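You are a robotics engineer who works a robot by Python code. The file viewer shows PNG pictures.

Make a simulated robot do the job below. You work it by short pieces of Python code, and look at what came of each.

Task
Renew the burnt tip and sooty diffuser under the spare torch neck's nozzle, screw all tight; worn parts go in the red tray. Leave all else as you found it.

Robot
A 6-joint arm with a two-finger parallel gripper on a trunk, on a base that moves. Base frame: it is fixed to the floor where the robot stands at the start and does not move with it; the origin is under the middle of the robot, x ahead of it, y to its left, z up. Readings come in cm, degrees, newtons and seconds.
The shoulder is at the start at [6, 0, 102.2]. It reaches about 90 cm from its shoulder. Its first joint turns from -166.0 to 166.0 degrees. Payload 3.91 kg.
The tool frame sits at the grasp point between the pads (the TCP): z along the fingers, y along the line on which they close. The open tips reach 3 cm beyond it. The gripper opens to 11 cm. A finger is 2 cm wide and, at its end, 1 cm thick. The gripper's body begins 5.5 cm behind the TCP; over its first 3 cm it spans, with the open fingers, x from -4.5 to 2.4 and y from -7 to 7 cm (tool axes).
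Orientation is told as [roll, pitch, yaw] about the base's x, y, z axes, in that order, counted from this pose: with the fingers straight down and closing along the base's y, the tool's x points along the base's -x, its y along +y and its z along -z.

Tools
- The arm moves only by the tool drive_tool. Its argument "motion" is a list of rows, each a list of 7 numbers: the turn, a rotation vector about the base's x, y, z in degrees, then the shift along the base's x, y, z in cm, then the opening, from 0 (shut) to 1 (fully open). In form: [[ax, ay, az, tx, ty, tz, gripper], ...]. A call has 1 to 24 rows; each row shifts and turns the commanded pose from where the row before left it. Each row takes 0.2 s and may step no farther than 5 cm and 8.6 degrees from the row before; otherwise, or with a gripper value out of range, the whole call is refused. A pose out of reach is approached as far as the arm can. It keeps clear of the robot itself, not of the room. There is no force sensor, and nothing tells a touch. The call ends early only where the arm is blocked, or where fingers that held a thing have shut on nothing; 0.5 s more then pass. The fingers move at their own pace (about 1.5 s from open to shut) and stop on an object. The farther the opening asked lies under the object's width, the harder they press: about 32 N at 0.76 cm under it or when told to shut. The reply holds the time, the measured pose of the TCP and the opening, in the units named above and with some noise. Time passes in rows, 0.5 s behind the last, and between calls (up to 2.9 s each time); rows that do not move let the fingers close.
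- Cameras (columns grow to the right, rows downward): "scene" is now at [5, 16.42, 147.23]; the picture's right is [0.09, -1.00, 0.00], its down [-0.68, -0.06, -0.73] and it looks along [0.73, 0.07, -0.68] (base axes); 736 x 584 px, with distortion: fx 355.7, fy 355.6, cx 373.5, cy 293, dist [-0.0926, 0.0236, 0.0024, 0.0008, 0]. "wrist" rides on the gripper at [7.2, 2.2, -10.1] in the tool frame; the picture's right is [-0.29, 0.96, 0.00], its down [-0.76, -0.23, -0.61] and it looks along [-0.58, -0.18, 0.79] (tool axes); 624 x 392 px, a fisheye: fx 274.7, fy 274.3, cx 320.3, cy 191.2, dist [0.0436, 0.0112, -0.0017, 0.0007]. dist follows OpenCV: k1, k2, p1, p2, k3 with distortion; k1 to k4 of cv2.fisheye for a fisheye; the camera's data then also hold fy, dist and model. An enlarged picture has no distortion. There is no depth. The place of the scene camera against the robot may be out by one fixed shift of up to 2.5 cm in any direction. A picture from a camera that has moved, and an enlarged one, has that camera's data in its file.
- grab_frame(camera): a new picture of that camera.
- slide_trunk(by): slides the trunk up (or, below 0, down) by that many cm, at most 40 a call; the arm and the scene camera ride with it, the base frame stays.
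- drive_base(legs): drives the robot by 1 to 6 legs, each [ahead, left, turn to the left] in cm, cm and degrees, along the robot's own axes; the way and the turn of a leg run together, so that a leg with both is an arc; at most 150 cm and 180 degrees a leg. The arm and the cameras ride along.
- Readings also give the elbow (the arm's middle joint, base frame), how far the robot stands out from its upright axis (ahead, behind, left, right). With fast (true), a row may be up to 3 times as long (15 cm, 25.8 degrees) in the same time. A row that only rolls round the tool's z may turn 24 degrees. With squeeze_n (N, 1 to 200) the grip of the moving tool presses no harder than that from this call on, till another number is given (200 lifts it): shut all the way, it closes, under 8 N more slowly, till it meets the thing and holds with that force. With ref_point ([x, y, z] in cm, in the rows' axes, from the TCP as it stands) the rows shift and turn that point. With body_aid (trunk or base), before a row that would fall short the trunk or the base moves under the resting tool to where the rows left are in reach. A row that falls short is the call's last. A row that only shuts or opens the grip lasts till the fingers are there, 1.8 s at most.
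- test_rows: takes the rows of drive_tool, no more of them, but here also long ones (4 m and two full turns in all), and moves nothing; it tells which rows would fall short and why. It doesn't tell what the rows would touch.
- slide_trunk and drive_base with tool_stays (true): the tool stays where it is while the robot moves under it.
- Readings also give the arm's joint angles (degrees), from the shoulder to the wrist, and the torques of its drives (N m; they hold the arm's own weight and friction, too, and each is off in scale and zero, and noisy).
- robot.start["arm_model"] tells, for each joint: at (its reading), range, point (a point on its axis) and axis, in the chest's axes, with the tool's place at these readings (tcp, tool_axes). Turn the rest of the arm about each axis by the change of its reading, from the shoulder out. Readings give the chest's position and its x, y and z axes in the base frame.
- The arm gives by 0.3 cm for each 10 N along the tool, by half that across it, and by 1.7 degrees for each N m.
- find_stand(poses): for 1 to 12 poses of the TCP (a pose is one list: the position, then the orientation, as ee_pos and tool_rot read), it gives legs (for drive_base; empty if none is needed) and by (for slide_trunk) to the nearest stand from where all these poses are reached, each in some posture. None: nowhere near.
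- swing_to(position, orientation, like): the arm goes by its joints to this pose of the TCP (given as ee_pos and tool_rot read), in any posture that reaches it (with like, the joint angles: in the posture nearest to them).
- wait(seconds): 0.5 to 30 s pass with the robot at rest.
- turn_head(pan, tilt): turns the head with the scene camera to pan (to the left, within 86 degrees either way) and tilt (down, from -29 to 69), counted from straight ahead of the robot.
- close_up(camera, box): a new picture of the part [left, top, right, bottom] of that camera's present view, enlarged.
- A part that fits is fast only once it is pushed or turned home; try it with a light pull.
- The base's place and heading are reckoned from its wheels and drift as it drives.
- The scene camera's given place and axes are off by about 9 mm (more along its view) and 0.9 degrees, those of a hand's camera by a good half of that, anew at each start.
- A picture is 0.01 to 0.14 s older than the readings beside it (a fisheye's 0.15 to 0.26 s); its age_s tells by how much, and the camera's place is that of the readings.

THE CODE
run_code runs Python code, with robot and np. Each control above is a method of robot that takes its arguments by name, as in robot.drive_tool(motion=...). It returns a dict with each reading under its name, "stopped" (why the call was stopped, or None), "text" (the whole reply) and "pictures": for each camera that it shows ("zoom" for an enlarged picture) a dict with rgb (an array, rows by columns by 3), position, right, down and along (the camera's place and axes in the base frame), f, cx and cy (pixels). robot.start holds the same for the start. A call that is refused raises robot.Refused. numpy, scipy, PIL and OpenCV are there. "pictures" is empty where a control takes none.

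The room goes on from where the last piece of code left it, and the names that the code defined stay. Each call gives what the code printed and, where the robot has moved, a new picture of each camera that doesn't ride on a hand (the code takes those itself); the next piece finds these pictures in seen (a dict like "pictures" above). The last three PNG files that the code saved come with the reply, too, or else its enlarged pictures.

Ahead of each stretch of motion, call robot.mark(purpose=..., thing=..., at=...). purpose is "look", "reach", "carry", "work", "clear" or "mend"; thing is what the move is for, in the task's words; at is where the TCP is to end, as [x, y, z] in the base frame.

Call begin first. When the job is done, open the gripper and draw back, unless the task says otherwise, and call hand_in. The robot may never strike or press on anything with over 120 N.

Request:
begin()

```text
The code runs in /workdir/runs/start0.
t: 0.0
ee_pos: [23.79, 29.89, 106.06]
tool_rot: [0.0, 0.0, -0.1]
grip_width: 11.02
joint angles: [-59.1, 9.7, 0.0, 96.1, 0.0, 74.2, 59.1]
joint torques: [-0.46, -7.05, -0.35, -8.98, 0.06, -0.15, -0.1]
elbow: [7.5, 2.6, 138.48]
trunk travel left (down, up): [-46.2, 12.8]
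robot x, y, heading: [0.11, 0.34, -0.1]
stands out: [29.6, 29.6, 36.9, 29.6]
chest position: [-0.03, 0.07, 102.2]
chest axes: [[1.0, 0.0, 0.0], [0.0, 1.0, -0.001], [0.0, 0.001, 1.0]]
head pan, tilt: [5.2, 43.1]
at 0 s; pictures: scene
```

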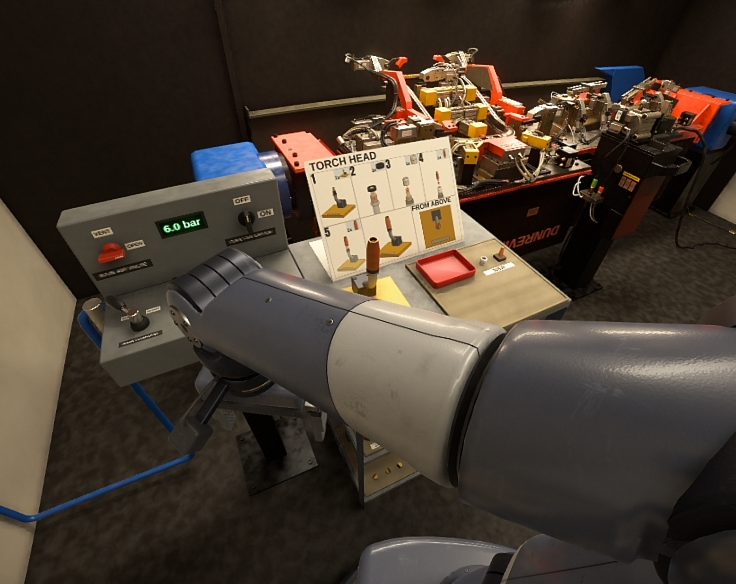

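```python
print(robot.start.keys())
print(robot.start['arm_model'])
from PIL import Image
def save(p,name):
    Image.fromarray(p['rgb']).save(name)
r=robot.close_up(camera='scene',box=[295,130,475,290]); save(r['pictures']['zoom'],'a.png'); print(r['text'])
r=robot.close_up(camera='scene',box=[400,220,560,330]); save(r['pictures']['zoom'],'b.png')
r=robot.close_up(camera='scene',box=[320,220,430,320]); save(r['pictures']['zoom'],'c.png')
print({k:v for k,v in r['pictures']['zoom'].items() if k!='rgb'})
```

```text
dict_keys(['stopped', 'text', 't', 'ee_pos', 'tool_rot', 'grip_width', 'joint angles', 'joint torques', 'elbow', 'trunk travel left (down, up)', 'robot x, y, heading', 'stands out', 'chest position', 'chest axes', 'head pan, tilt', 'pictures', 'arm_model'])
{'at': [-59.06, 9.74, 0.0, 96.08, 0.0, 74.17, 59.06], 'range': [[-164.0, 164.0], [-84.0, 118.0], [0.0, 0.0], [2.0, 152.0], [-164.0, 164.0], [-115.0, 115.0], [-172.0, 172.0]], 'point': [[6.0, -0.08, -16.55], [6.0, -0.1, 0.02], [6.95, 1.48, 10.78], [7.64, 2.61, 36.4], [12.54, 10.79, 30.59], [23.84, 29.65, 24.38], [23.84, 29.66, 17.38]], 'axis': [[0.0, 0.001, -1.0], [-0.8577, 0.5141, 0.0005], [0.0, 0.0, 0.0], [-0.8577, 0.5141, 0.0005], [0.4946, 0.8255, -0.2719], [-0.8577, 0.5141, 0.0005], [0.0, 0.001, -1.0]], 'slides': [False, False, False, False, False, False, False], 'tcp': [23.84, 29.67, 3.88], 'tool_axes': [[-1.0, -0.0001, 0.0], [-0.0001, 1.0, 0.001], [0.0, 0.001, -1.0]]}
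3.53 times; it has an f, cx and cy of its own
{'position': array([  5.  ,  16.42, 147.23]), 'right': array([ 0.0907, -0.9959,  0.001 ]), 'down': array([-0.6799, -0.0626, -0.7306]), 'along': array([ 0.7277,  0.0656, -0.6828]), 'f': 2058.1, 'cx': 359.3, 'cy': 425.6, 'age_s': 0.026}
at 0 s; pictures: a.png, b.png, c.png
```

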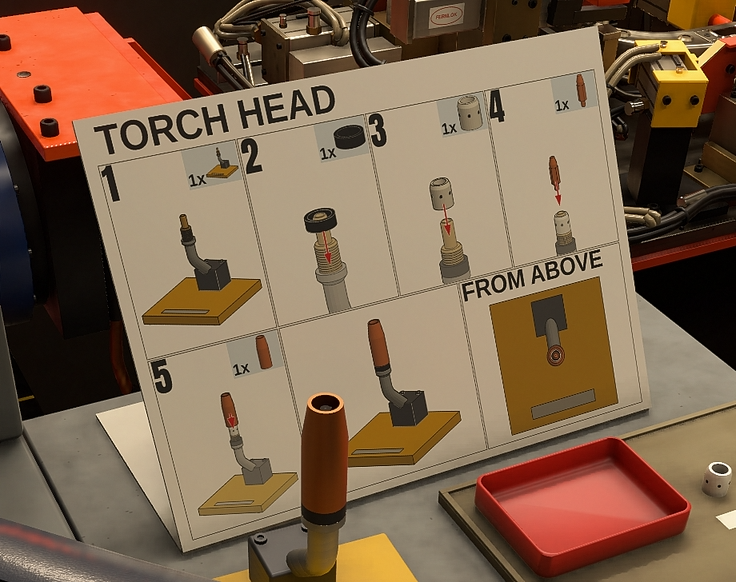

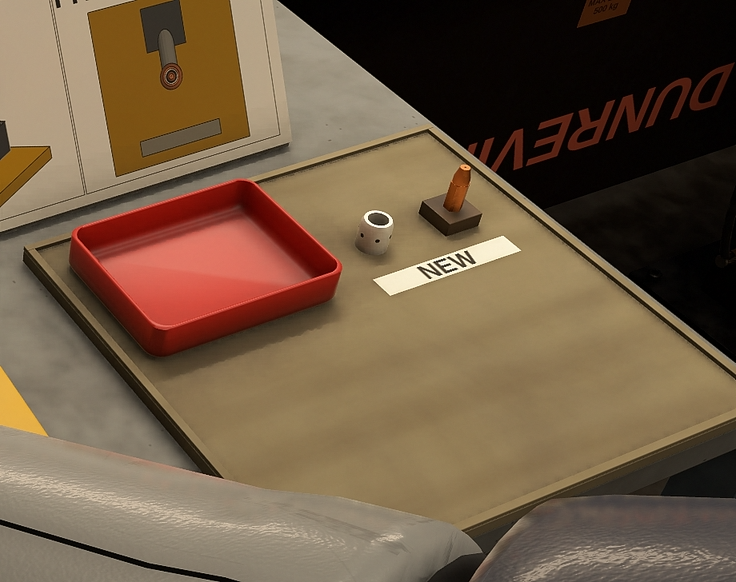

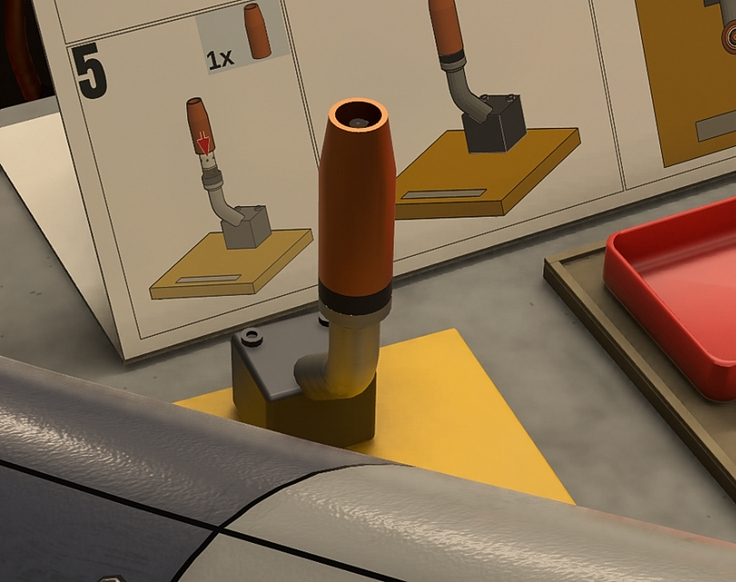

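```python
r=robot.close_up(camera='scene',box=[345,145,455,225]); save(r['pictures']['zoom'],'a.png'); print(r['text'])
r=robot.close_up(camera='scene',box=[50,160,300,390]); save(r['pictures']['zoom'],'b.png')
r=robot.grab_frame(camera='wrist'); save(r['pictures']['wrist'],'c.png')
print({k:v for k,v in r['pictures']['wrist'].items() if k!='rgb'})
```

```text
6.55 times; it has an f, cx and cy of its own
{'position': array([ 16.66,  31.82, 116.09]), 'right': array([ 2.892e-01,  9.573e-01, -3.000e-04]), 'down': array([ 0.76  , -0.2294,  0.6081]), 'along': array([ 0.5821, -0.1761, -0.7938]), 'f': 274.7, 'cx': 320.3, 'cy': 191.2, 'fy': 274.3, 'dist': array([ 0.0436,  0.0112, -0.0017,  0.0007]), 'model': 'fisheye', 'age_s': 0.238}
at 0 s; pictures: a.png, b.png, c.png
```

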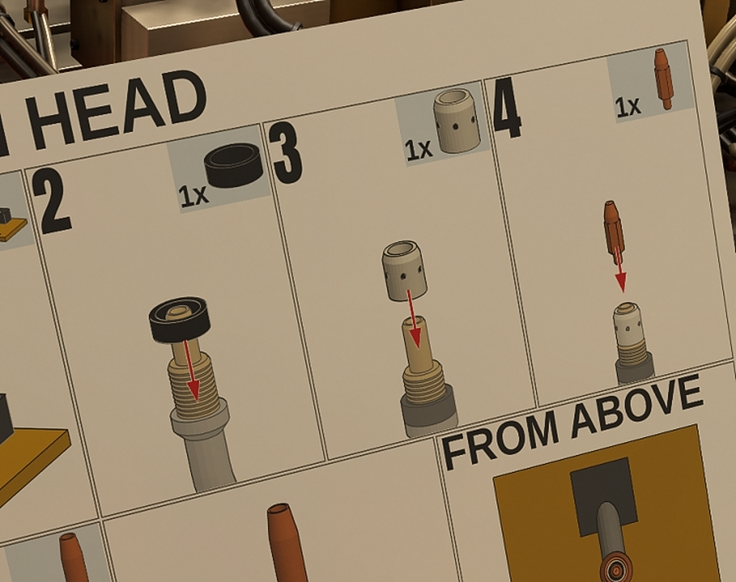

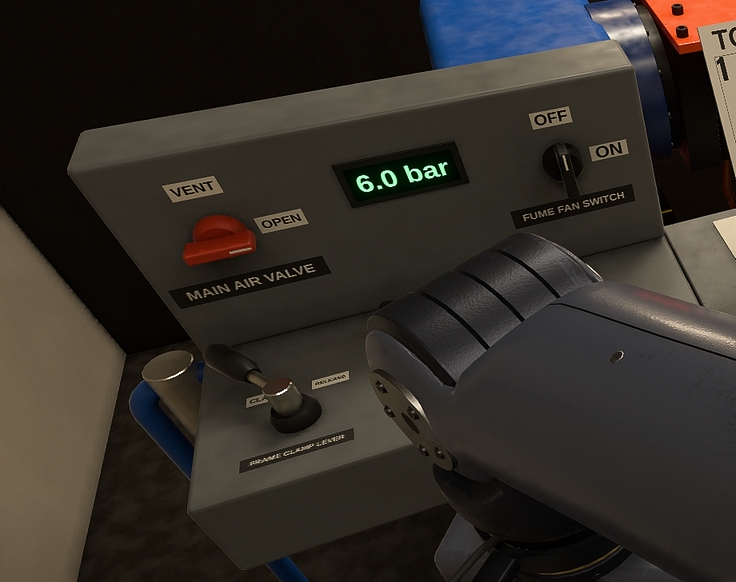

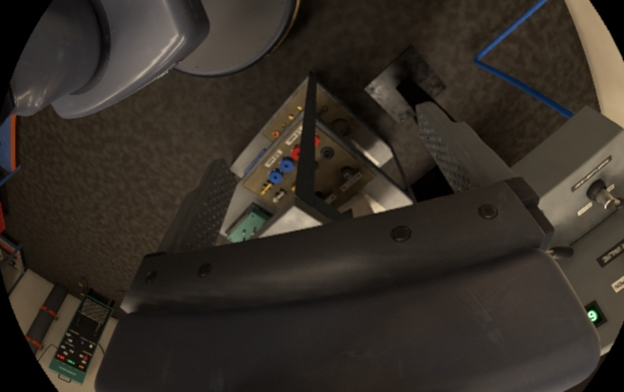

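```python
import cv2
from scipy.spatial.transform import Rotation as Rot
np.set_printoptions(precision=2,suppress=True)
def ray(p,u,v):
    fy=p.get('fy',p['f'])
    K=np.array([[p['f'],0,p['cx']],[0,fy,p['cy']],[0,0,1.]])
    pt=np.array([[[u,v]]],float)
    if p.get('dist') is None:
        x,y=(u-p['cx'])/p['f'],(v-p['cy'])/fy
    elif p.get('model')=='fisheye':
        xd,yd=(u-p['cx'])/p['f'],(v-p['cy'])/fy
        td=np.hypot(xd,yd); t=td; k=p['dist']
        for _ in range(30):
            t=td/(1+k[0]*t**2+k[1]*t**4+k[2]*t**6+k[3]*t**8)
        d=np.sin(t)*(xd*p['right']+yd*p['down'])/max(td,1e-9)+np.cos(t)*p['along']
        return np.array(p['position'],float),d/np.linalg.norm(d)
    else:
        x,y=cv2.undistortPointsIter(pt,K,np.array(p['dist'],float),None,None,(3,100,1e-9))[0,0]
    d=x*p['right']+y*p['down']+p['along']
    return np.array(p['position'],float),d/np.linalg.norm(d)
def proj(p,X):
    X=np.asarray(X,float)-p['position']
    c=np.array([X@p['right'],X@p['down'],X@p['along']])
    fy=p.get('fy',p['f'])
    if p.get('dist') is None:
        return np.array([p['cx']+p['f']*c[0]/c[2],p['cy']+fy*c[1]/c[2]])
    K=np.array([[p['f'],0,p['cx']],[0,fy,p['cy']],[0,0,1.]])
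    if p.get('model')=='fisheye':
        k=p['dist']; r=np.hypot(c[0],c[1]); t=np.arctan2(r,c[2]); td=t*(1+k[0]*t**2+k[1]*t**4+k[2]*t**6+k[3]*t**8)
        return np.array([p['cx']+p['f']*td*c[0]/r,p['cy']+fy*td*c[1]/r])
    return cv2.projectPoints(c.reshape(1,1,3),np.zeros(3),np.zeros(3),K,np.array(p['dist'],float))[0][0,0]
def atz(p,u,v,z):
    o,d=ray(p,u,v); return o+d*(z-o[2])/d[2]
def tri(rays):
    A=np.zeros((3,3));b=np.zeros(3)
    for o,d in rays:
        M=np.eye(3)-np.outer(d,d);A+=M;b+=M@o
    X=np.linalg.solve(A,b)
    return X,[round(float(np.linalg.norm(np.cross(X-o,d))),3) for o,d in rays]
S0=robot.start['pictures']['scene']; W0=r['pictures']['wrist']
print({k:v for k,v in S0.items() if k!='rgb'})
print('leg',atz(S0,362,505,0),atz(W0,312,72,0),tri([ray(S0,362,505),ray(W0,312,72)]))
print('plate',atz(S0,318,464,0),atz(W0,363,88,0))
for z in (70,75,80,85,90,95):
    print(z,'corner',atz(W0,297,207,z),'tray',atz(S0,445,270,z),'mat',atz(S0,570,298,z),atz(S0,496,238,z),atz(S0,405,265,z),'mm',atz(W0,80,340,z))
r=robot.close_up(camera='wrist',box=[200,40,440,260]); save(r['pictures']['zoom'],'a.png')
r=robot.close_up(camera='wrist',box=[0,200,200,392]); save(r['pictures']['zoom'],'b.png')
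r=robot.close_up(camera='scene',box=[220,380,480,584]); save(r['pictures']['zoom'],'c.png')
```

```text
{'position': array([  5.  ,  16.42, 147.23]), 'right': array([ 0.09, -1.  ,  0.  ]), 'down': array([-0.68, -0.06, -0.73]), 'along': array([ 0.73,  0.07, -0.68]), 'f': 355.7, 'cx': 373.5, 'cy': 293.0, 'fy': 355.6, 'dist': array([-0.09,  0.02,  0.  ,  0.  ,  0.  ]), 'model': 'radial', 'age_s': 0.026}
leg [45.11 24.32  0.  ] [40.82 20.87  0.  ] (array([35.76, 23.19, 29.95]), [1.248, 1.248])
plate [58.69 43.82  0.  ] [53.59 39.78 -0.  ]
70 corner [53.2  15.37 70.  ] tray [101.1    0.45  70.  ] mat [ 90.89 -39.37  70.  ] [122.84 -20.59  70.  ] [102.53  14.22  70.  ] mm [ 135.   -196.41   70.  ]
75 corner [49.23 17.15 75.  ] tray [94.88  1.49 75.  ] mat [ 85.33 -35.76  75.  ] [115.21 -18.19  75.  ] [96.22 14.37 75.  ] mm [ 122.16 -171.65   75.  ]
80 corner [45.27 18.94 80.  ] tray [88.66  2.52 80.  ] mat [ 79.77 -32.15  80.  ] [107.58 -15.8   80.  ] [89.9  14.51 80.  ] mm [ 109.32 -146.89   80.  ]
85 corner [41.31 20.72 85.  ] tray [82.43  3.55 85.  ] mat [ 74.21 -28.54  85.  ] [ 99.95 -13.4   85.  ] [83.59 14.65 85.  ] mm [  96.48 -122.13   85.  ]
90 corner [37.34 22.51 90.  ] tray [76.21  4.59 90.  ] mat [ 68.65 -24.92  90.  ] [ 92.32 -11.    90.  ] [77.27 14.79 90.  ] mm [ 83.65 -97.37  90.  ]
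95 corner [33.38 24.29 95.  ] tray [69.99  5.62 95.  ] mat [ 63.09 -21.31  95.  ] [84.69 -8.61 95.  ] [70.96 14.93 95.  ] mm [ 70.81 -72.61  95.  ]
at 0 s; pictures: a.png, b.png, c.png
```

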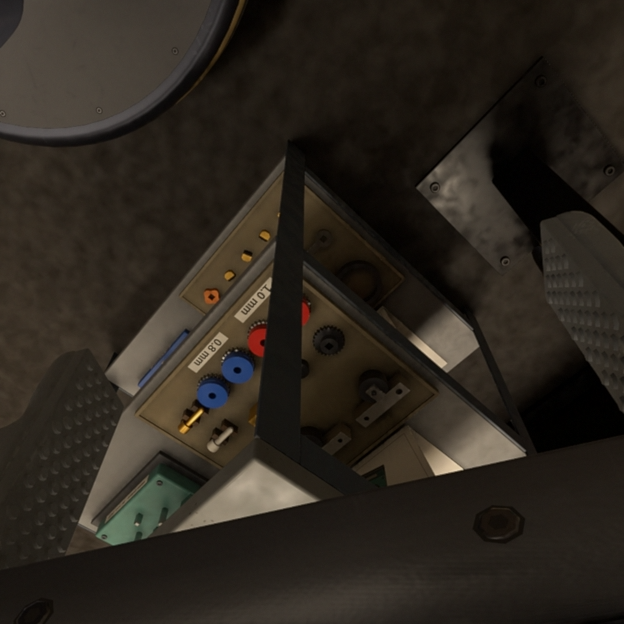

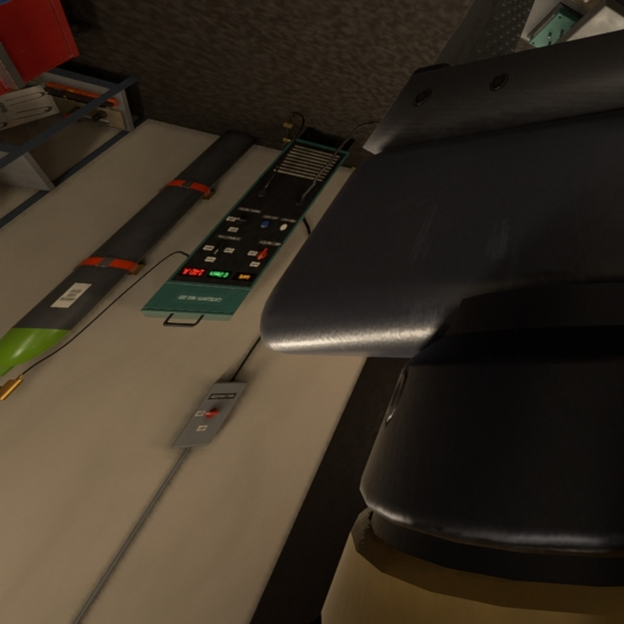

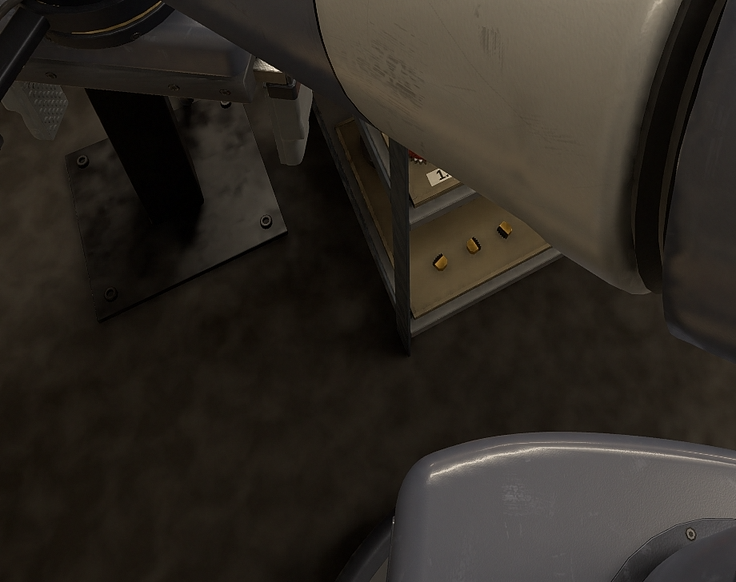

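```python
def zoom(cam,box,name=None):
    p=robot.close_up(camera=cam,box=[int(round(b)) for b in box])['pictures']['zoom']
    if name: save(p,name)
    return p
Z0w=zoom('wrist',[200,40,440,260])
print('feet',atz(Z0w,290,142,0),atz(Z0w,113,358,0),atz(Z0w,475,315,0))
print('top edge',atz(Z0w,256,442,85),atz(Z0w,155,528,85),atz(Z0w,345,493,85))
Z0t=zoom('scene',[320,220,430,320]); Z0p=zoom('scene',[440,225,540,305],'b.png'); Z0m=zoom('scene',[395,215,585,345])
# floor map from wrist camera
xs=np.arange(130,-40,-0.25); ys=np.arange(70,-130,-0.25)
X,Y=np.meshgrid(xs,ys,indexing='ij')
def projN(p,P):
    P=P-p['position']; c=np.stack([P@p['right'],P@p['down'],P@p['along']],-1)
    fy=p.get('fy',p['f'])
    if p.get('model')=='fisheye':
        k=p['dist']; r=np.hypot(c[...,0],c[...,1])+1e-12; t=np.arctan2(r,c[...,2]); td=t*(1+k[0]*t**2+k[1]*t**4+k[2]*t**6+k[3]*t**8)
        return np.stack([p['cx']+p['f']*td*c[...,0]/r,p['cy']+fy*td*c[...,1]/r],-1)
    x=c[...,0]/c[...,2];y=c[...,1]/c[...,2]
    if p.get('dist') is not None:
        k1,k2,p1,p2,k3=p['dist'];r2=x*x+y*y;s=1+k1*r2+k2*r2**2+k3*r2**3
        x,y=x*s+2*p1*x*y+p2*(r2+2*x*x),y*s+p1*(r2+2*y*y)+2*p2*x*y
    return np.stack([p['cx']+p['f']*x,p['cy']+fy*y],-1)
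uv=projN(W0,np.stack([X,Y,0*X],-1)).astype(np.float32)
m=cv2.remap(W0['rgb'],uv[...,0],uv[...,1],cv2.INTER_LINEAR); m=(255*(m/255.)**0.6).astype(np.uint8)
for c in [(0,0),(27.5,-26)]:
    cv2.circle(m,(int((70-c[1])*4),int((130-c[0])*4)),int(29.6*4),(0,255,0),1)
Image.fromarray(m).save('a.png')
print(robot.find_stand(poses=[[70,22,112,0,0,34],[82,3,90,0,0,34],[95,-12,88,0,0,34]]))
```

```text
feet [40.24 20.46  0.  ] [ 71.   -30.62  -0.  ] [83.54 47.14  0.  ]
top edge [39.65 20.99 85.  ] [45.14 11.11 85.  ] [45.75 25.37 85.  ]
{'stopped': None, 'text': 'legs: [[30.0, -22.5, 0.0]]\nby: 10.0', 'legs': [[30.0, -22.5, 0.0]], 'by': 10.0, 'pictures': {}}
at 0 s; pictures: scene, b.png, a.png
```

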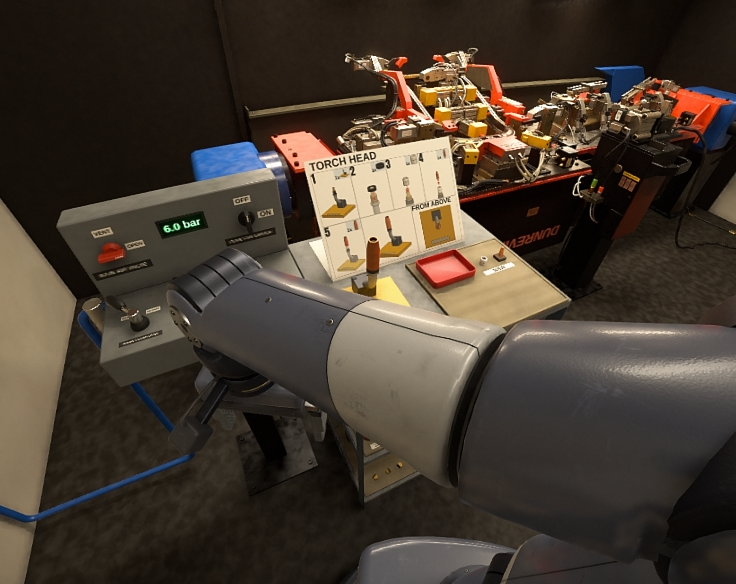

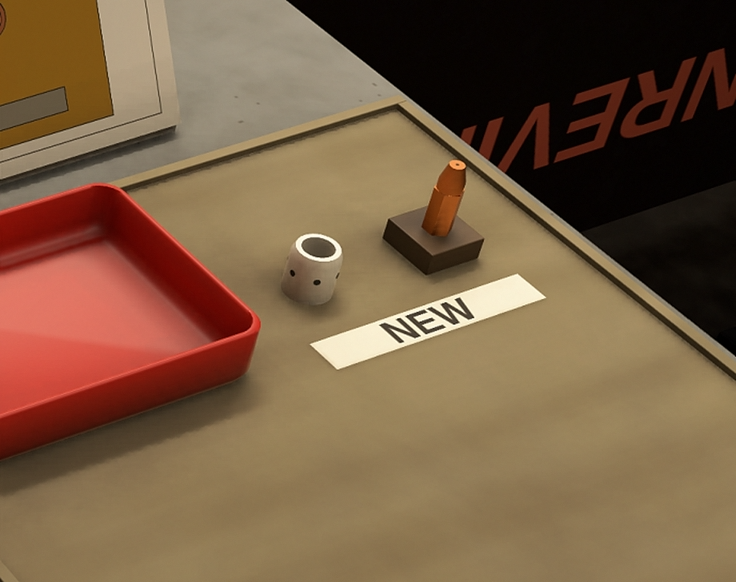

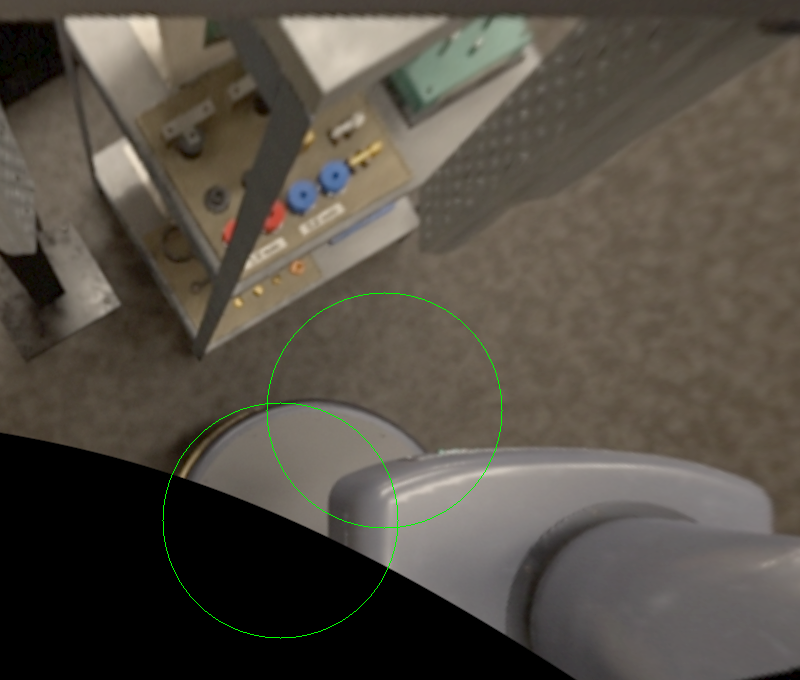

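```python
robot.mark(purpose='reach',thing="spare torch neck's nozzle",at=[31.2,12.8,106])
r=robot.drive_base(legs=[[18.6,-31.6,31]]); print(r['text'])
S1=robot.grab_frame(camera='scene')['pictures']['scene']
W1=robot.grab_frame(camera='wrist')['pictures']['wrist']; save(W1,'a.png')
```

```text
t: 2.4
ee_pos: [31.4, 12.5, 106.02]
tool_rot: [-0.2, 0.0, 31.5]
grip_width: 11.02
joint angles: [-59.0, 9.8, 0.0, 96.1, 0.0, 74.2, 59.0]
joint torques: [-0.56, -6.77, -0.38, -9.08, -0.02, -0.09, -0.07]
elbow: [31.73, -19.26, 138.71]
trunk travel left (down, up): [-46.2, 12.8]
robot x, y, heading: [26.49, -25.82, 31.5]
stands out: [29.6, 29.6, 36.9, 29.6]
chest position: [26.47, -25.3, 102.11]
chest axes: [[0.853, 0.5219, 0.0002], [-0.5219, 0.853, -0.0012], [-0.0008, 0.001, 1.0]]
head pan, tilt: [5.2, 43.1]
at 2 s; pictures: scene, a.png
```

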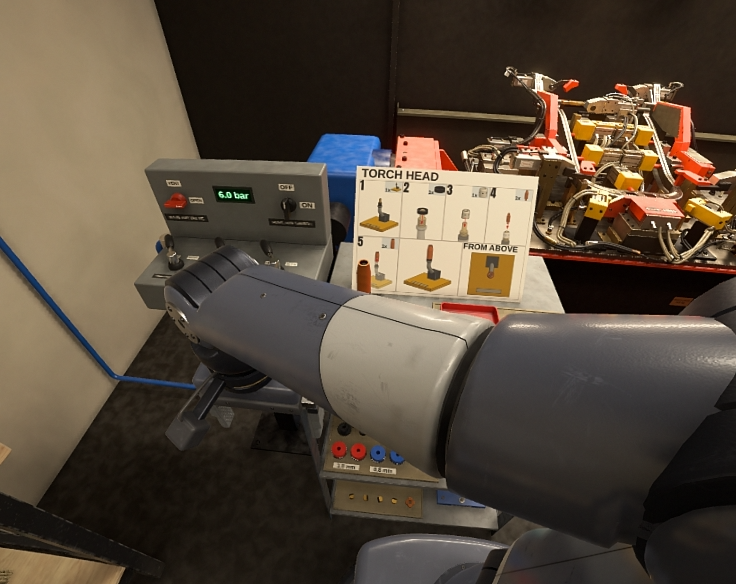

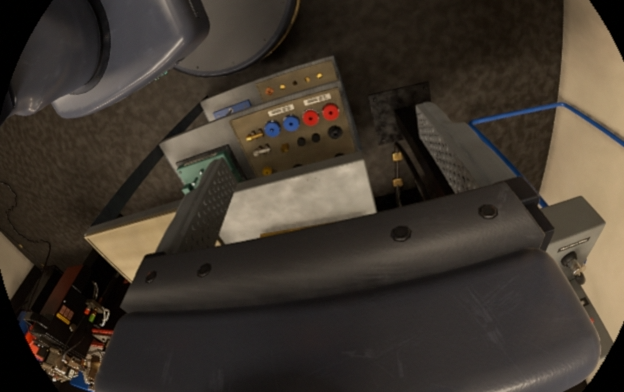

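```python
Z1t=zoom('scene',[315,225,425,315],'a.png')
Z1c=zoom('scene',[345,160,545,320],'b.png')
Z1d=zoom('scene',[400,180,535,250],'c.png')
print(tri([ray(S0,373,238),ray(S1,364,262)]))
print('card TL',tri([ray(S0,306,161),ray(S1,356,165)]),'TR',tri([ray(S0,449,135),ray(S1,538,176)]),'BR',tri([ray(S0,464,244),ray(S1,521,303)]))
print('corner',tri([ray(W0,297,207),ray(W1,364,159)]))
```

```text
(array([ 60.31,  21.48, 109.31]), [0.102, 0.102])
card TL (array([ 78.9 ,  37.95, 116.16]), [0.027, 0.027]) TR (array([ 99.98,   5.38, 115.59]), [0.23, 0.23]) BR (array([90.23, -1.72, 88.92]), [0.217, 0.217])
corner (array([40.83, 20.74, 85.14]), [0.3, 0.3])
at 2 s; pictures: a.png, b.png, c.png
```

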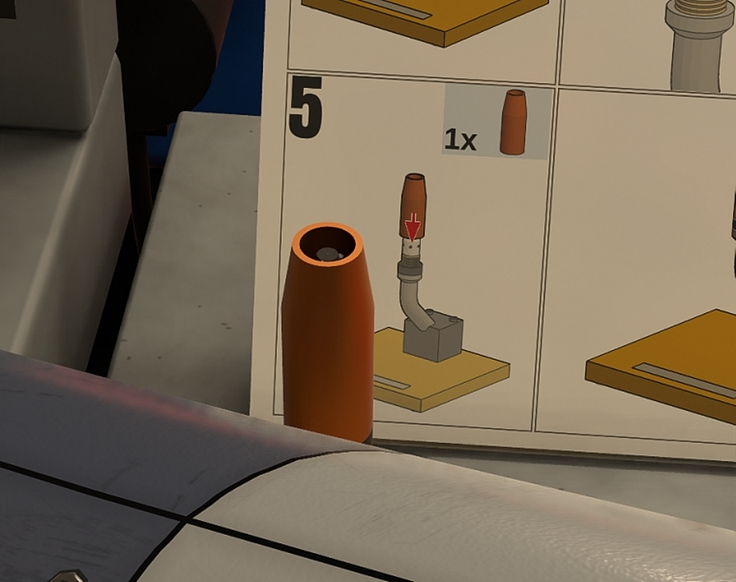

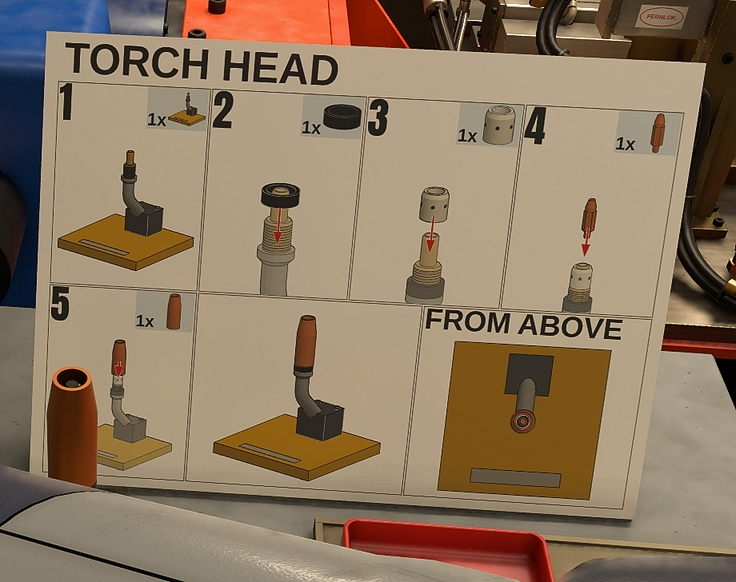

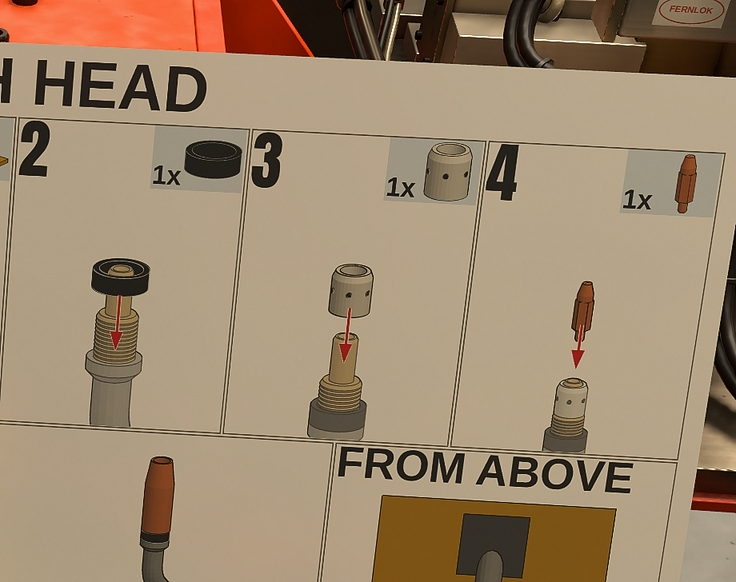

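```python
np.set_printoptions(precision=3,suppress=True)
for i in range(4):
    r=robot.grab_frame(camera='wrist'); p=r['pictures']['wrist']; print(r['text'],p['position'],p['along'],p['right'])
print(r.keys())
def Rtool(rpy):
    return Rot.from_euler('xyz',rpy,degrees=True).as_matrix()@np.diag([-1.,1,-1])
AM=robot.start['arm_model']
def fk(r):
    q=np.array(r['joint angles'])-np.array(AM['at'])
    P=np.array(AM['tcp'],float); A=np.array(AM['tool_axes'],float).T
    for j in range(6,-1,-1):
        ax=np.array(AM['axis'][j],float)
        if np.linalg.norm(ax)<.5: continue
        R=Rot.from_rotvec(ax/np.linalg.norm(ax)*np.radians(q[j])).as_matrix(); o=np.array(AM['point'][j])
        P=o+R@(P-o); A=R@A
    C=np.array(r['chest axes']).T
    return np.array(r['chest position'])+C@P, C@A
print(robot.test_rows(motion=[[0,0,-45,19,4.5,13,.5],[0,0,-95,9,3,-4,.5],[0,0,0,0,0,-10,.5],[0,0,170,0,0,0,.5],[0,0,160,0,0,0,.5]])['text'])
```

```text
taken [ 24.12  10.41 116.2 ] [ 0.589  0.152 -0.794] [-0.252  0.968 -0.001]
taken [ 24.12  10.41 116.2 ] [ 0.589  0.152 -0.794] [-0.252  0.968 -0.001]
taken [ 24.12  10.41 116.2 ] [ 0.589  0.152 -0.794] [-0.252  0.968 -0.001]
taken [ 24.12  10.41 116.2 ] [ 0.589  0.152 -0.794] [-0.252  0.968 -0.001]
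dict_keys(['stopped', 'text', 'taken', 'pictures'])
every row is in reach
at 2 s; pictures: scene
```

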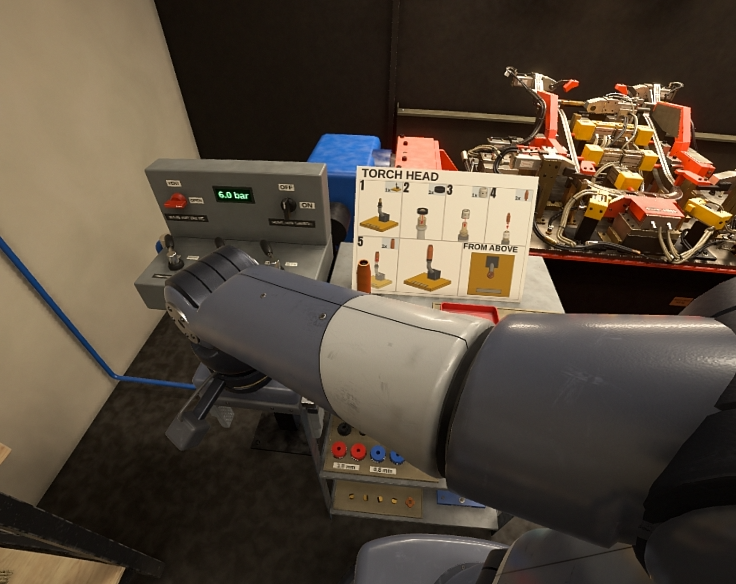

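```python
D=np.diag([-1.,1,-1])
def camR(p): return np.stack([p['right'],p['down'],p['along']],1)
def orth(M):
    u,s,vt=np.linalg.svd(M); return u@vt
RC=orth(D.T@camR(W0)); TC=np.array([7.2,2.2,-10.1])
def tool_of(p):
    R=orth(camR(p))@RC.T; return p['position']-R@TC,R
def rpy(R): return Rot.from_matrix(R@D).as_euler('xyz',degrees=True)
def wrist(name=None):
    p=robot.grab_frame(camera='wrist')['pictures']['wrist']
    if name: save(p,name)
    return p
def now():
    P,R=tool_of(wrist()); return P,rpy(R)
P,e=now(); print(P,e)
ST={'P':P.copy(),'Y':e[2],'G':1.0}; LOG=[]
def send(rows,quiet=False,**kw):
    out=None
    for i in range(0,len(rows),24):
        ch=[[float(x) for x in r_] for r_ in rows[i:i+24]]
        out=robot.drive_tool(motion=ch,**kw)
        a=np.array(ch); ST['P']=ST['P']+a[:,3:6].sum(0); ST['Y']+=a[:,2].sum(); ST['G']=a[-1,6]
        P,e=now(); LOG.append((dict(ST),{k:v for k,v in out.items() if k!='pictures'},P,e))
        if out['stopped']:
            print('STOPPED',out['text']); break
    if not quiet:
        print('t',out['t'],'cmd',ST['P'],round(ST['Y'],1),'| is',P,e,'| w',out['grip_width'],'| q',out['joint angles'],'| tq',out['joint torques'])
    return out
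def path(wps,step=4.0,rstep=8.4):
    rows=[];P=ST['P'].copy();Y=ST['Y'];G=ST['G']
    for w in wps:
        p,y,g=w[:3]; s=w[3] if len(w)>3 else step
        p=P if p is None else np.array(p,float); y=Y if y is None else y; g=G if g is None else g
        n=max(1,int(np.ceil(max(np.linalg.norm(p-P)/s,abs(y-Y)/rstep)-1e-9)))
        for i in range(n): rows.append([0,0,(y-Y)/n,*((p-P)/n),g])
        P,Y,G=p,y,g
    return rows
def go(*wps,step=4.0,**kw): return send(path(wps,step),**kw)
robot.mark(purpose='reach',thing="spare torch neck's nozzle",at=[59,20.5,105])
r=go(([53,18.5,117],-15,0.55))
print(r['pictures'].keys())
W2=wrist('a.png')
```

```text
[ 31.414  12.272 106.1  ] [-0.043  0.016 31.376]
t 4.8 cmd [ 53.   18.5 117. ] -15.0 | is [ 52.866  18.605 117.042] [  0.067  -0.112 -15.025] | w 6.02 | q [-31.2, 24.4, 0.0, 58.8, -0.1, 96.6, 77.6] | tq [-0.6, -11.3, -0.39, -9.17, 0.04, -0.2, -0.07]
dict_keys([])
at 5 s; pictures: scene, a.png
```

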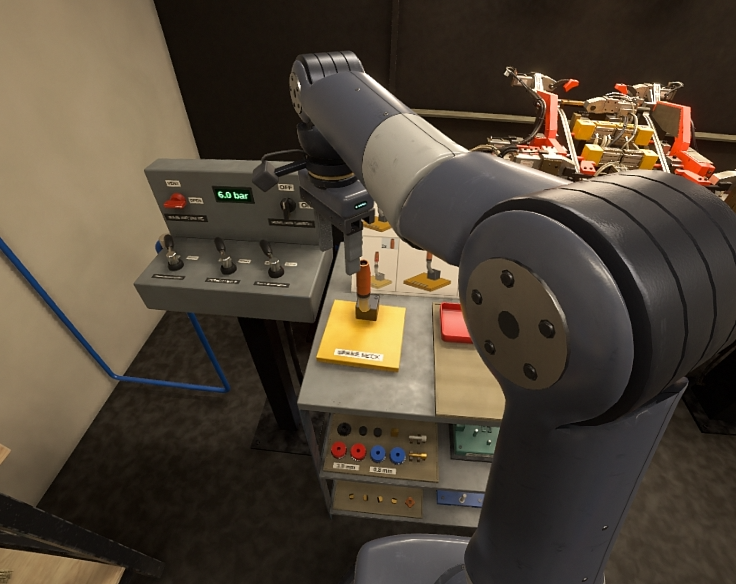

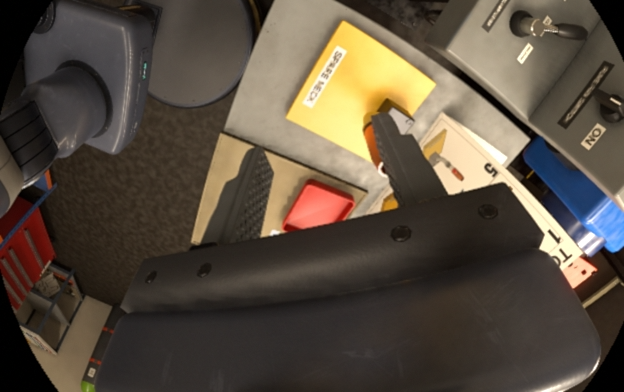

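```python
def tiles():
    T=[]
    for (x,y) in [(130,0),(230,0),(330,0),(430,0),(130,100),(230,100),(330,100),(430,100)]:
        T.append(zoom('wrist',[x,y,x+150,y+150]))
    return T
V={}
V[2]=dict(w=W2,t=tiles())
Z2a=zoom('wrist',[270,10,450,190],'a.png'); Z2n=zoom('wrist',[330,100,434,204],'b.png')
Z2s=zoom('scene',[300,230,440,380],'c.png'); Z2sn=zoom('scene',[310,240,420,327])
print({k:v for k,v in Z2n.items() if k!='rgb'},Z2n['rgb'].shape)
```

```text
{'position': array([ 46.46,  22.59, 127.13]), 'right': array([0.527, 0.85 , 0.001]), 'down': array([ 0.673, -0.419,  0.609]), 'along': array([ 0.518, -0.321, -0.793]), 'f': 1501.8, 'cx': -53.1, 'cy': 546.7, 'age_s': 0.228} (624, 624, 3)
at 5 s; pictures: a.png, b.png, c.png
```

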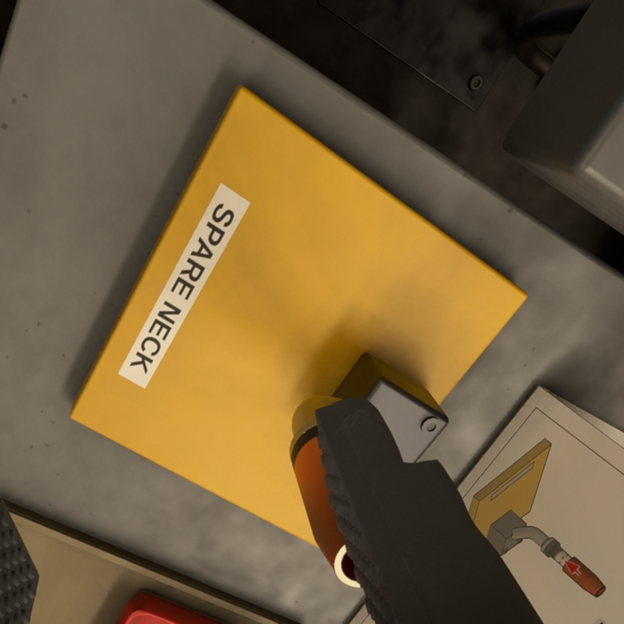

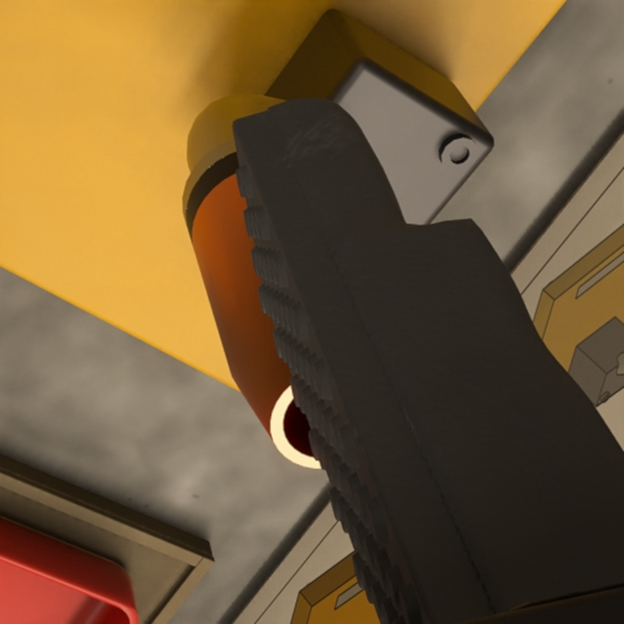

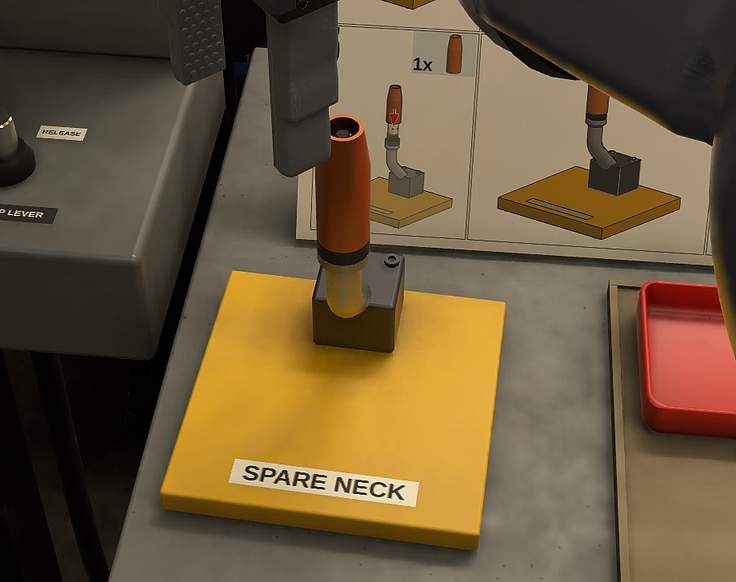

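```python
print(tri([ray(Z2n,316,426),ray(Z1t,327,244)]),tri([ray(Z2n,316,426),ray(Z0t,358,115)]),tri([ray(Z1t,327,244),ray(Z0t,358,115)]))
for z in (104,105,106,107,108,109): print(atz(Z2n,316,426,z),atz(Z1t,327,244,z))
print('plate',tri([ray(Z2a,242,87),ray(Z2s,161,492)]),tri([ray(Z2a,72,416),ray(Z2s,479,535)]),tri([ray(Z2a,527,296),ray(Z2s,233,271)]))
print('mat corner',tri([ray(W2,222,133),ray(S1,435,415)]))
print([atz(Z2a,*q,87) for q in [(242,87),(72,416),(527,296)]])
print([atz(Z2s,*q,90.5) for q in [(161,492),(479,535),(233,271)]])
```

```text
(array([ 59.068,  20.883, 109.822]), [0.333, 0.333]) (array([ 57.982,  21.16 , 110.738]), [0.095, 0.095]) (array([ 60.135,  21.444, 109.205]), [0.003, 0.003])
[ 62.782  20.445 104.   ] [ 65.31   25.582 104.   ]
[ 62.076  20.538 105.   ] [ 64.315  24.786 105.   ]
[ 61.371  20.631 106.   ] [ 63.32   23.991 106.   ]
[ 60.665  20.724 107.   ] [ 62.325  23.195 107.   ]
[ 59.959  20.816 108.   ] [ 61.33   22.399 108.   ]
[ 59.254  20.909 109.   ] [ 60.334  21.604 109.   ]
plate (array([49.016, 24.28 , 92.137]), [0.194, 0.194]) (array([56.582, 10.797, 91.119]), [0.147, 0.147]) (array([61.49 , 30.657, 93.807]), [0.071, 0.071])
mat corner (array([53.193,  0.622, 89.708]), [0.087, 0.087])
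[array([49.572, 24.399, 87.   ]), array([57.587,  9.535, 87.   ]), array([64.479, 32.341, 87.   ])]
[array([49.641, 25.376, 90.5  ]), array([57.117, 10.97 , 90.5  ]), array([63.988, 33.078, 90.5  ])]
at 5 s; pictures: none, as the robot has not moved
```

```python
r=go(([60,20.7,116],-68,0.55))
W3=wrist('a.png'); V[3]=dict(w=W3,t=tiles())
def zat(cam,X,half,name=None):
    p=robot.grab_frame(camera=cam)['pictures'][cam]; u,v=proj(p,X)
    hv=half if cam=='wrist' else half*584/736
    return zoom(cam,[u-half,v-hv,u+half,v+hv],name)
Z3n=zat('wrist',[60.3,20.7,106],52,'b.png'); Z3s=zat('scene',[60.1,21.4,109],60,'c.png')
```

```text
t 6.7 cmd [ 60.   20.7 116. ] -68.0 | is [ 60.122  20.618 116.064] [ -0.223  -0.281 -68.129] | w 6.02 | q [-25.2, 34.2, 0.0, 46.3, -0.1, 99.9, 124.7] | tq [-0.72, -13.86, -0.43, -9.26, 0.01, -0.21, -0.12]
at 7 s; pictures: scene, a.png, b.png, c.png
```

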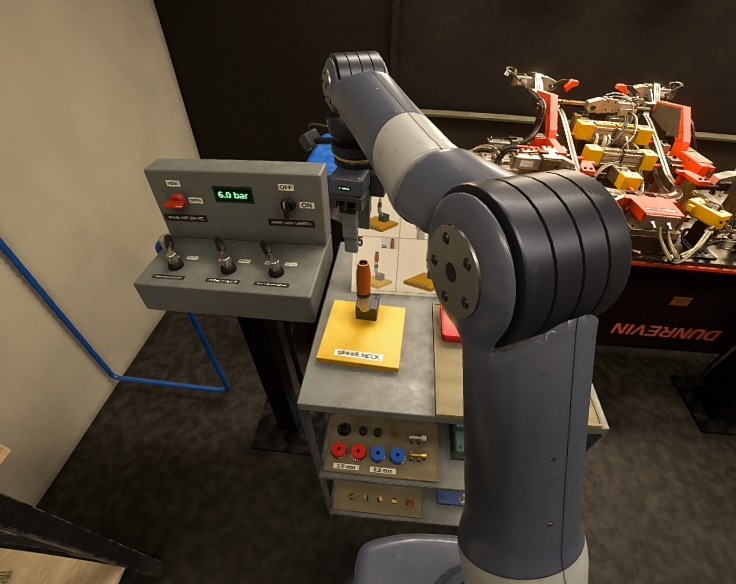

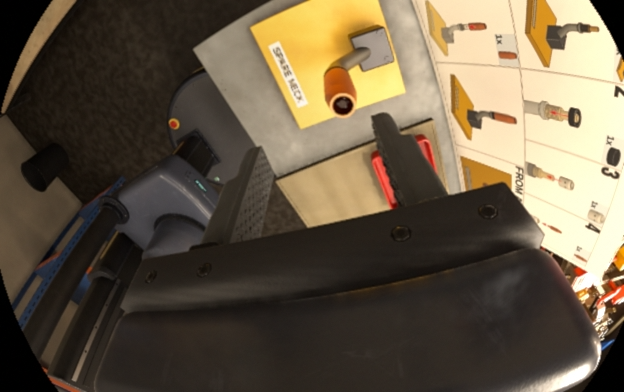

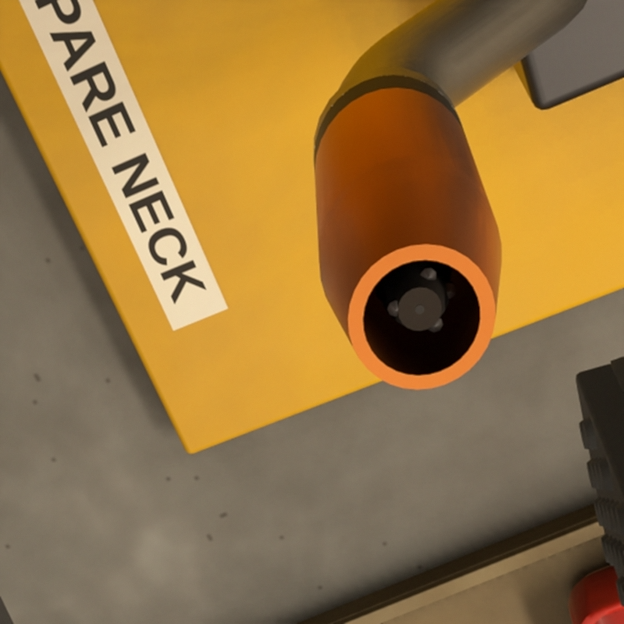

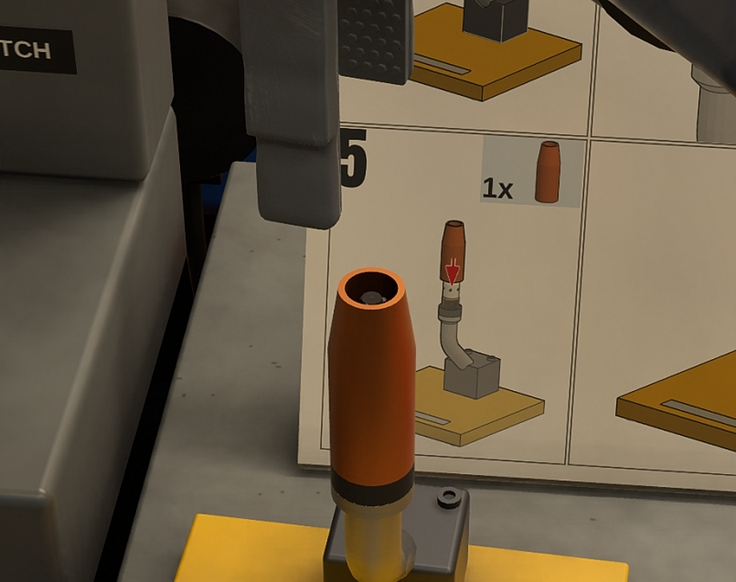

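```python
print(tri([ray(Z2n,316,426),ray(Z3n,422,316)]))
Z3a=zoom('wrist',[240,0,420,180],'a.png')
print('plate FR',tri([ray(Z2a,72,416),ray(Z3n,190,453)]))
print('mat corner',tri([ray(W2,222,133),ray(W3,276,178)]),tri([ray(W2,367,191),ray(W3,433,118)]))
Z3f=zoom('wrist',[180,60,470,350],'b.png')
```

```text
(array([ 61.981,  20.636, 105.043]), [0.105, 0.105])
plate FR (array([57.968,  9.112, 85.517]), [0.062, 0.062])
mat corner (array([53.93 , -1.659, 85.131]), [0.424, 0.424]) (array([80.55 , 12.75 , 82.762]), [0.085, 0.085])
at 7 s; pictures: a.png, b.png
```

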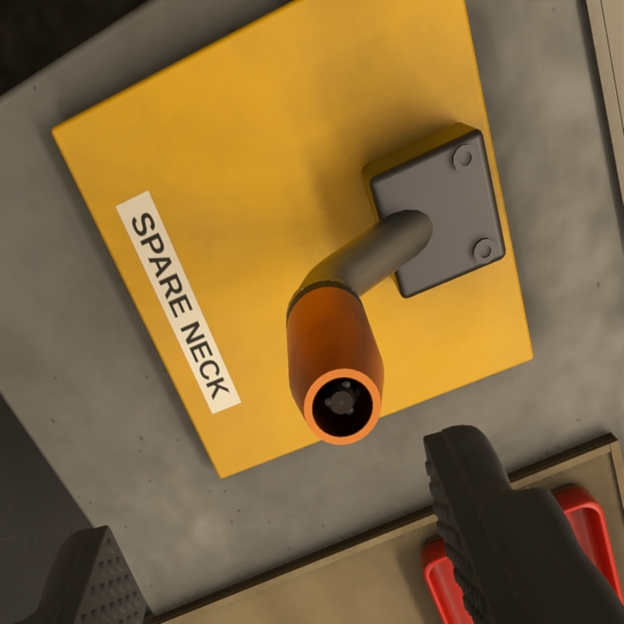

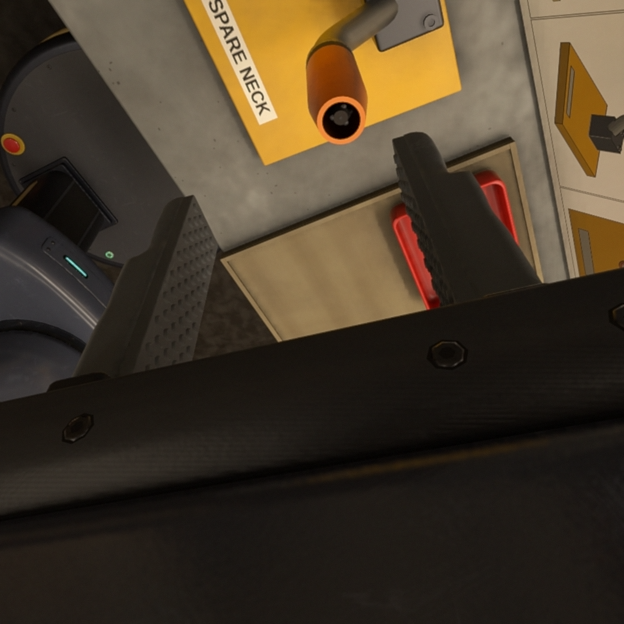

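```python
robot.mark(purpose='reach',thing="spare torch neck's nozzle",at=[61.9,20.6,102])
r=go(([61.9,20.6,110.3],-111,0.5))
W4=wrist(); V[4]=dict(w=W4,t=tiles())
Z4a=zoom('wrist',[210,0,430,220],'a.png')
Z4n=zat('wrist',[62,20.6,103],52,'b.png'); Z4s=zat('scene',[60.1,21.4,109],60,'c.png')
```

```text
t 8.5 cmd [ 61.9  20.6 110.3] -111.0 | is [ 61.757  20.481 110.181] [   0.118    0.117 -111.152] | w 5.53 | q [-23.5, 35.3, 0.0, 54.4, 0.0, 90.2, 166.0] | tq [-0.74, -13.75, -0.41, -9.24, 0.0, -0.19, -0.13]
at 8 s; pictures: scene, a.png, b.png, c.png
```

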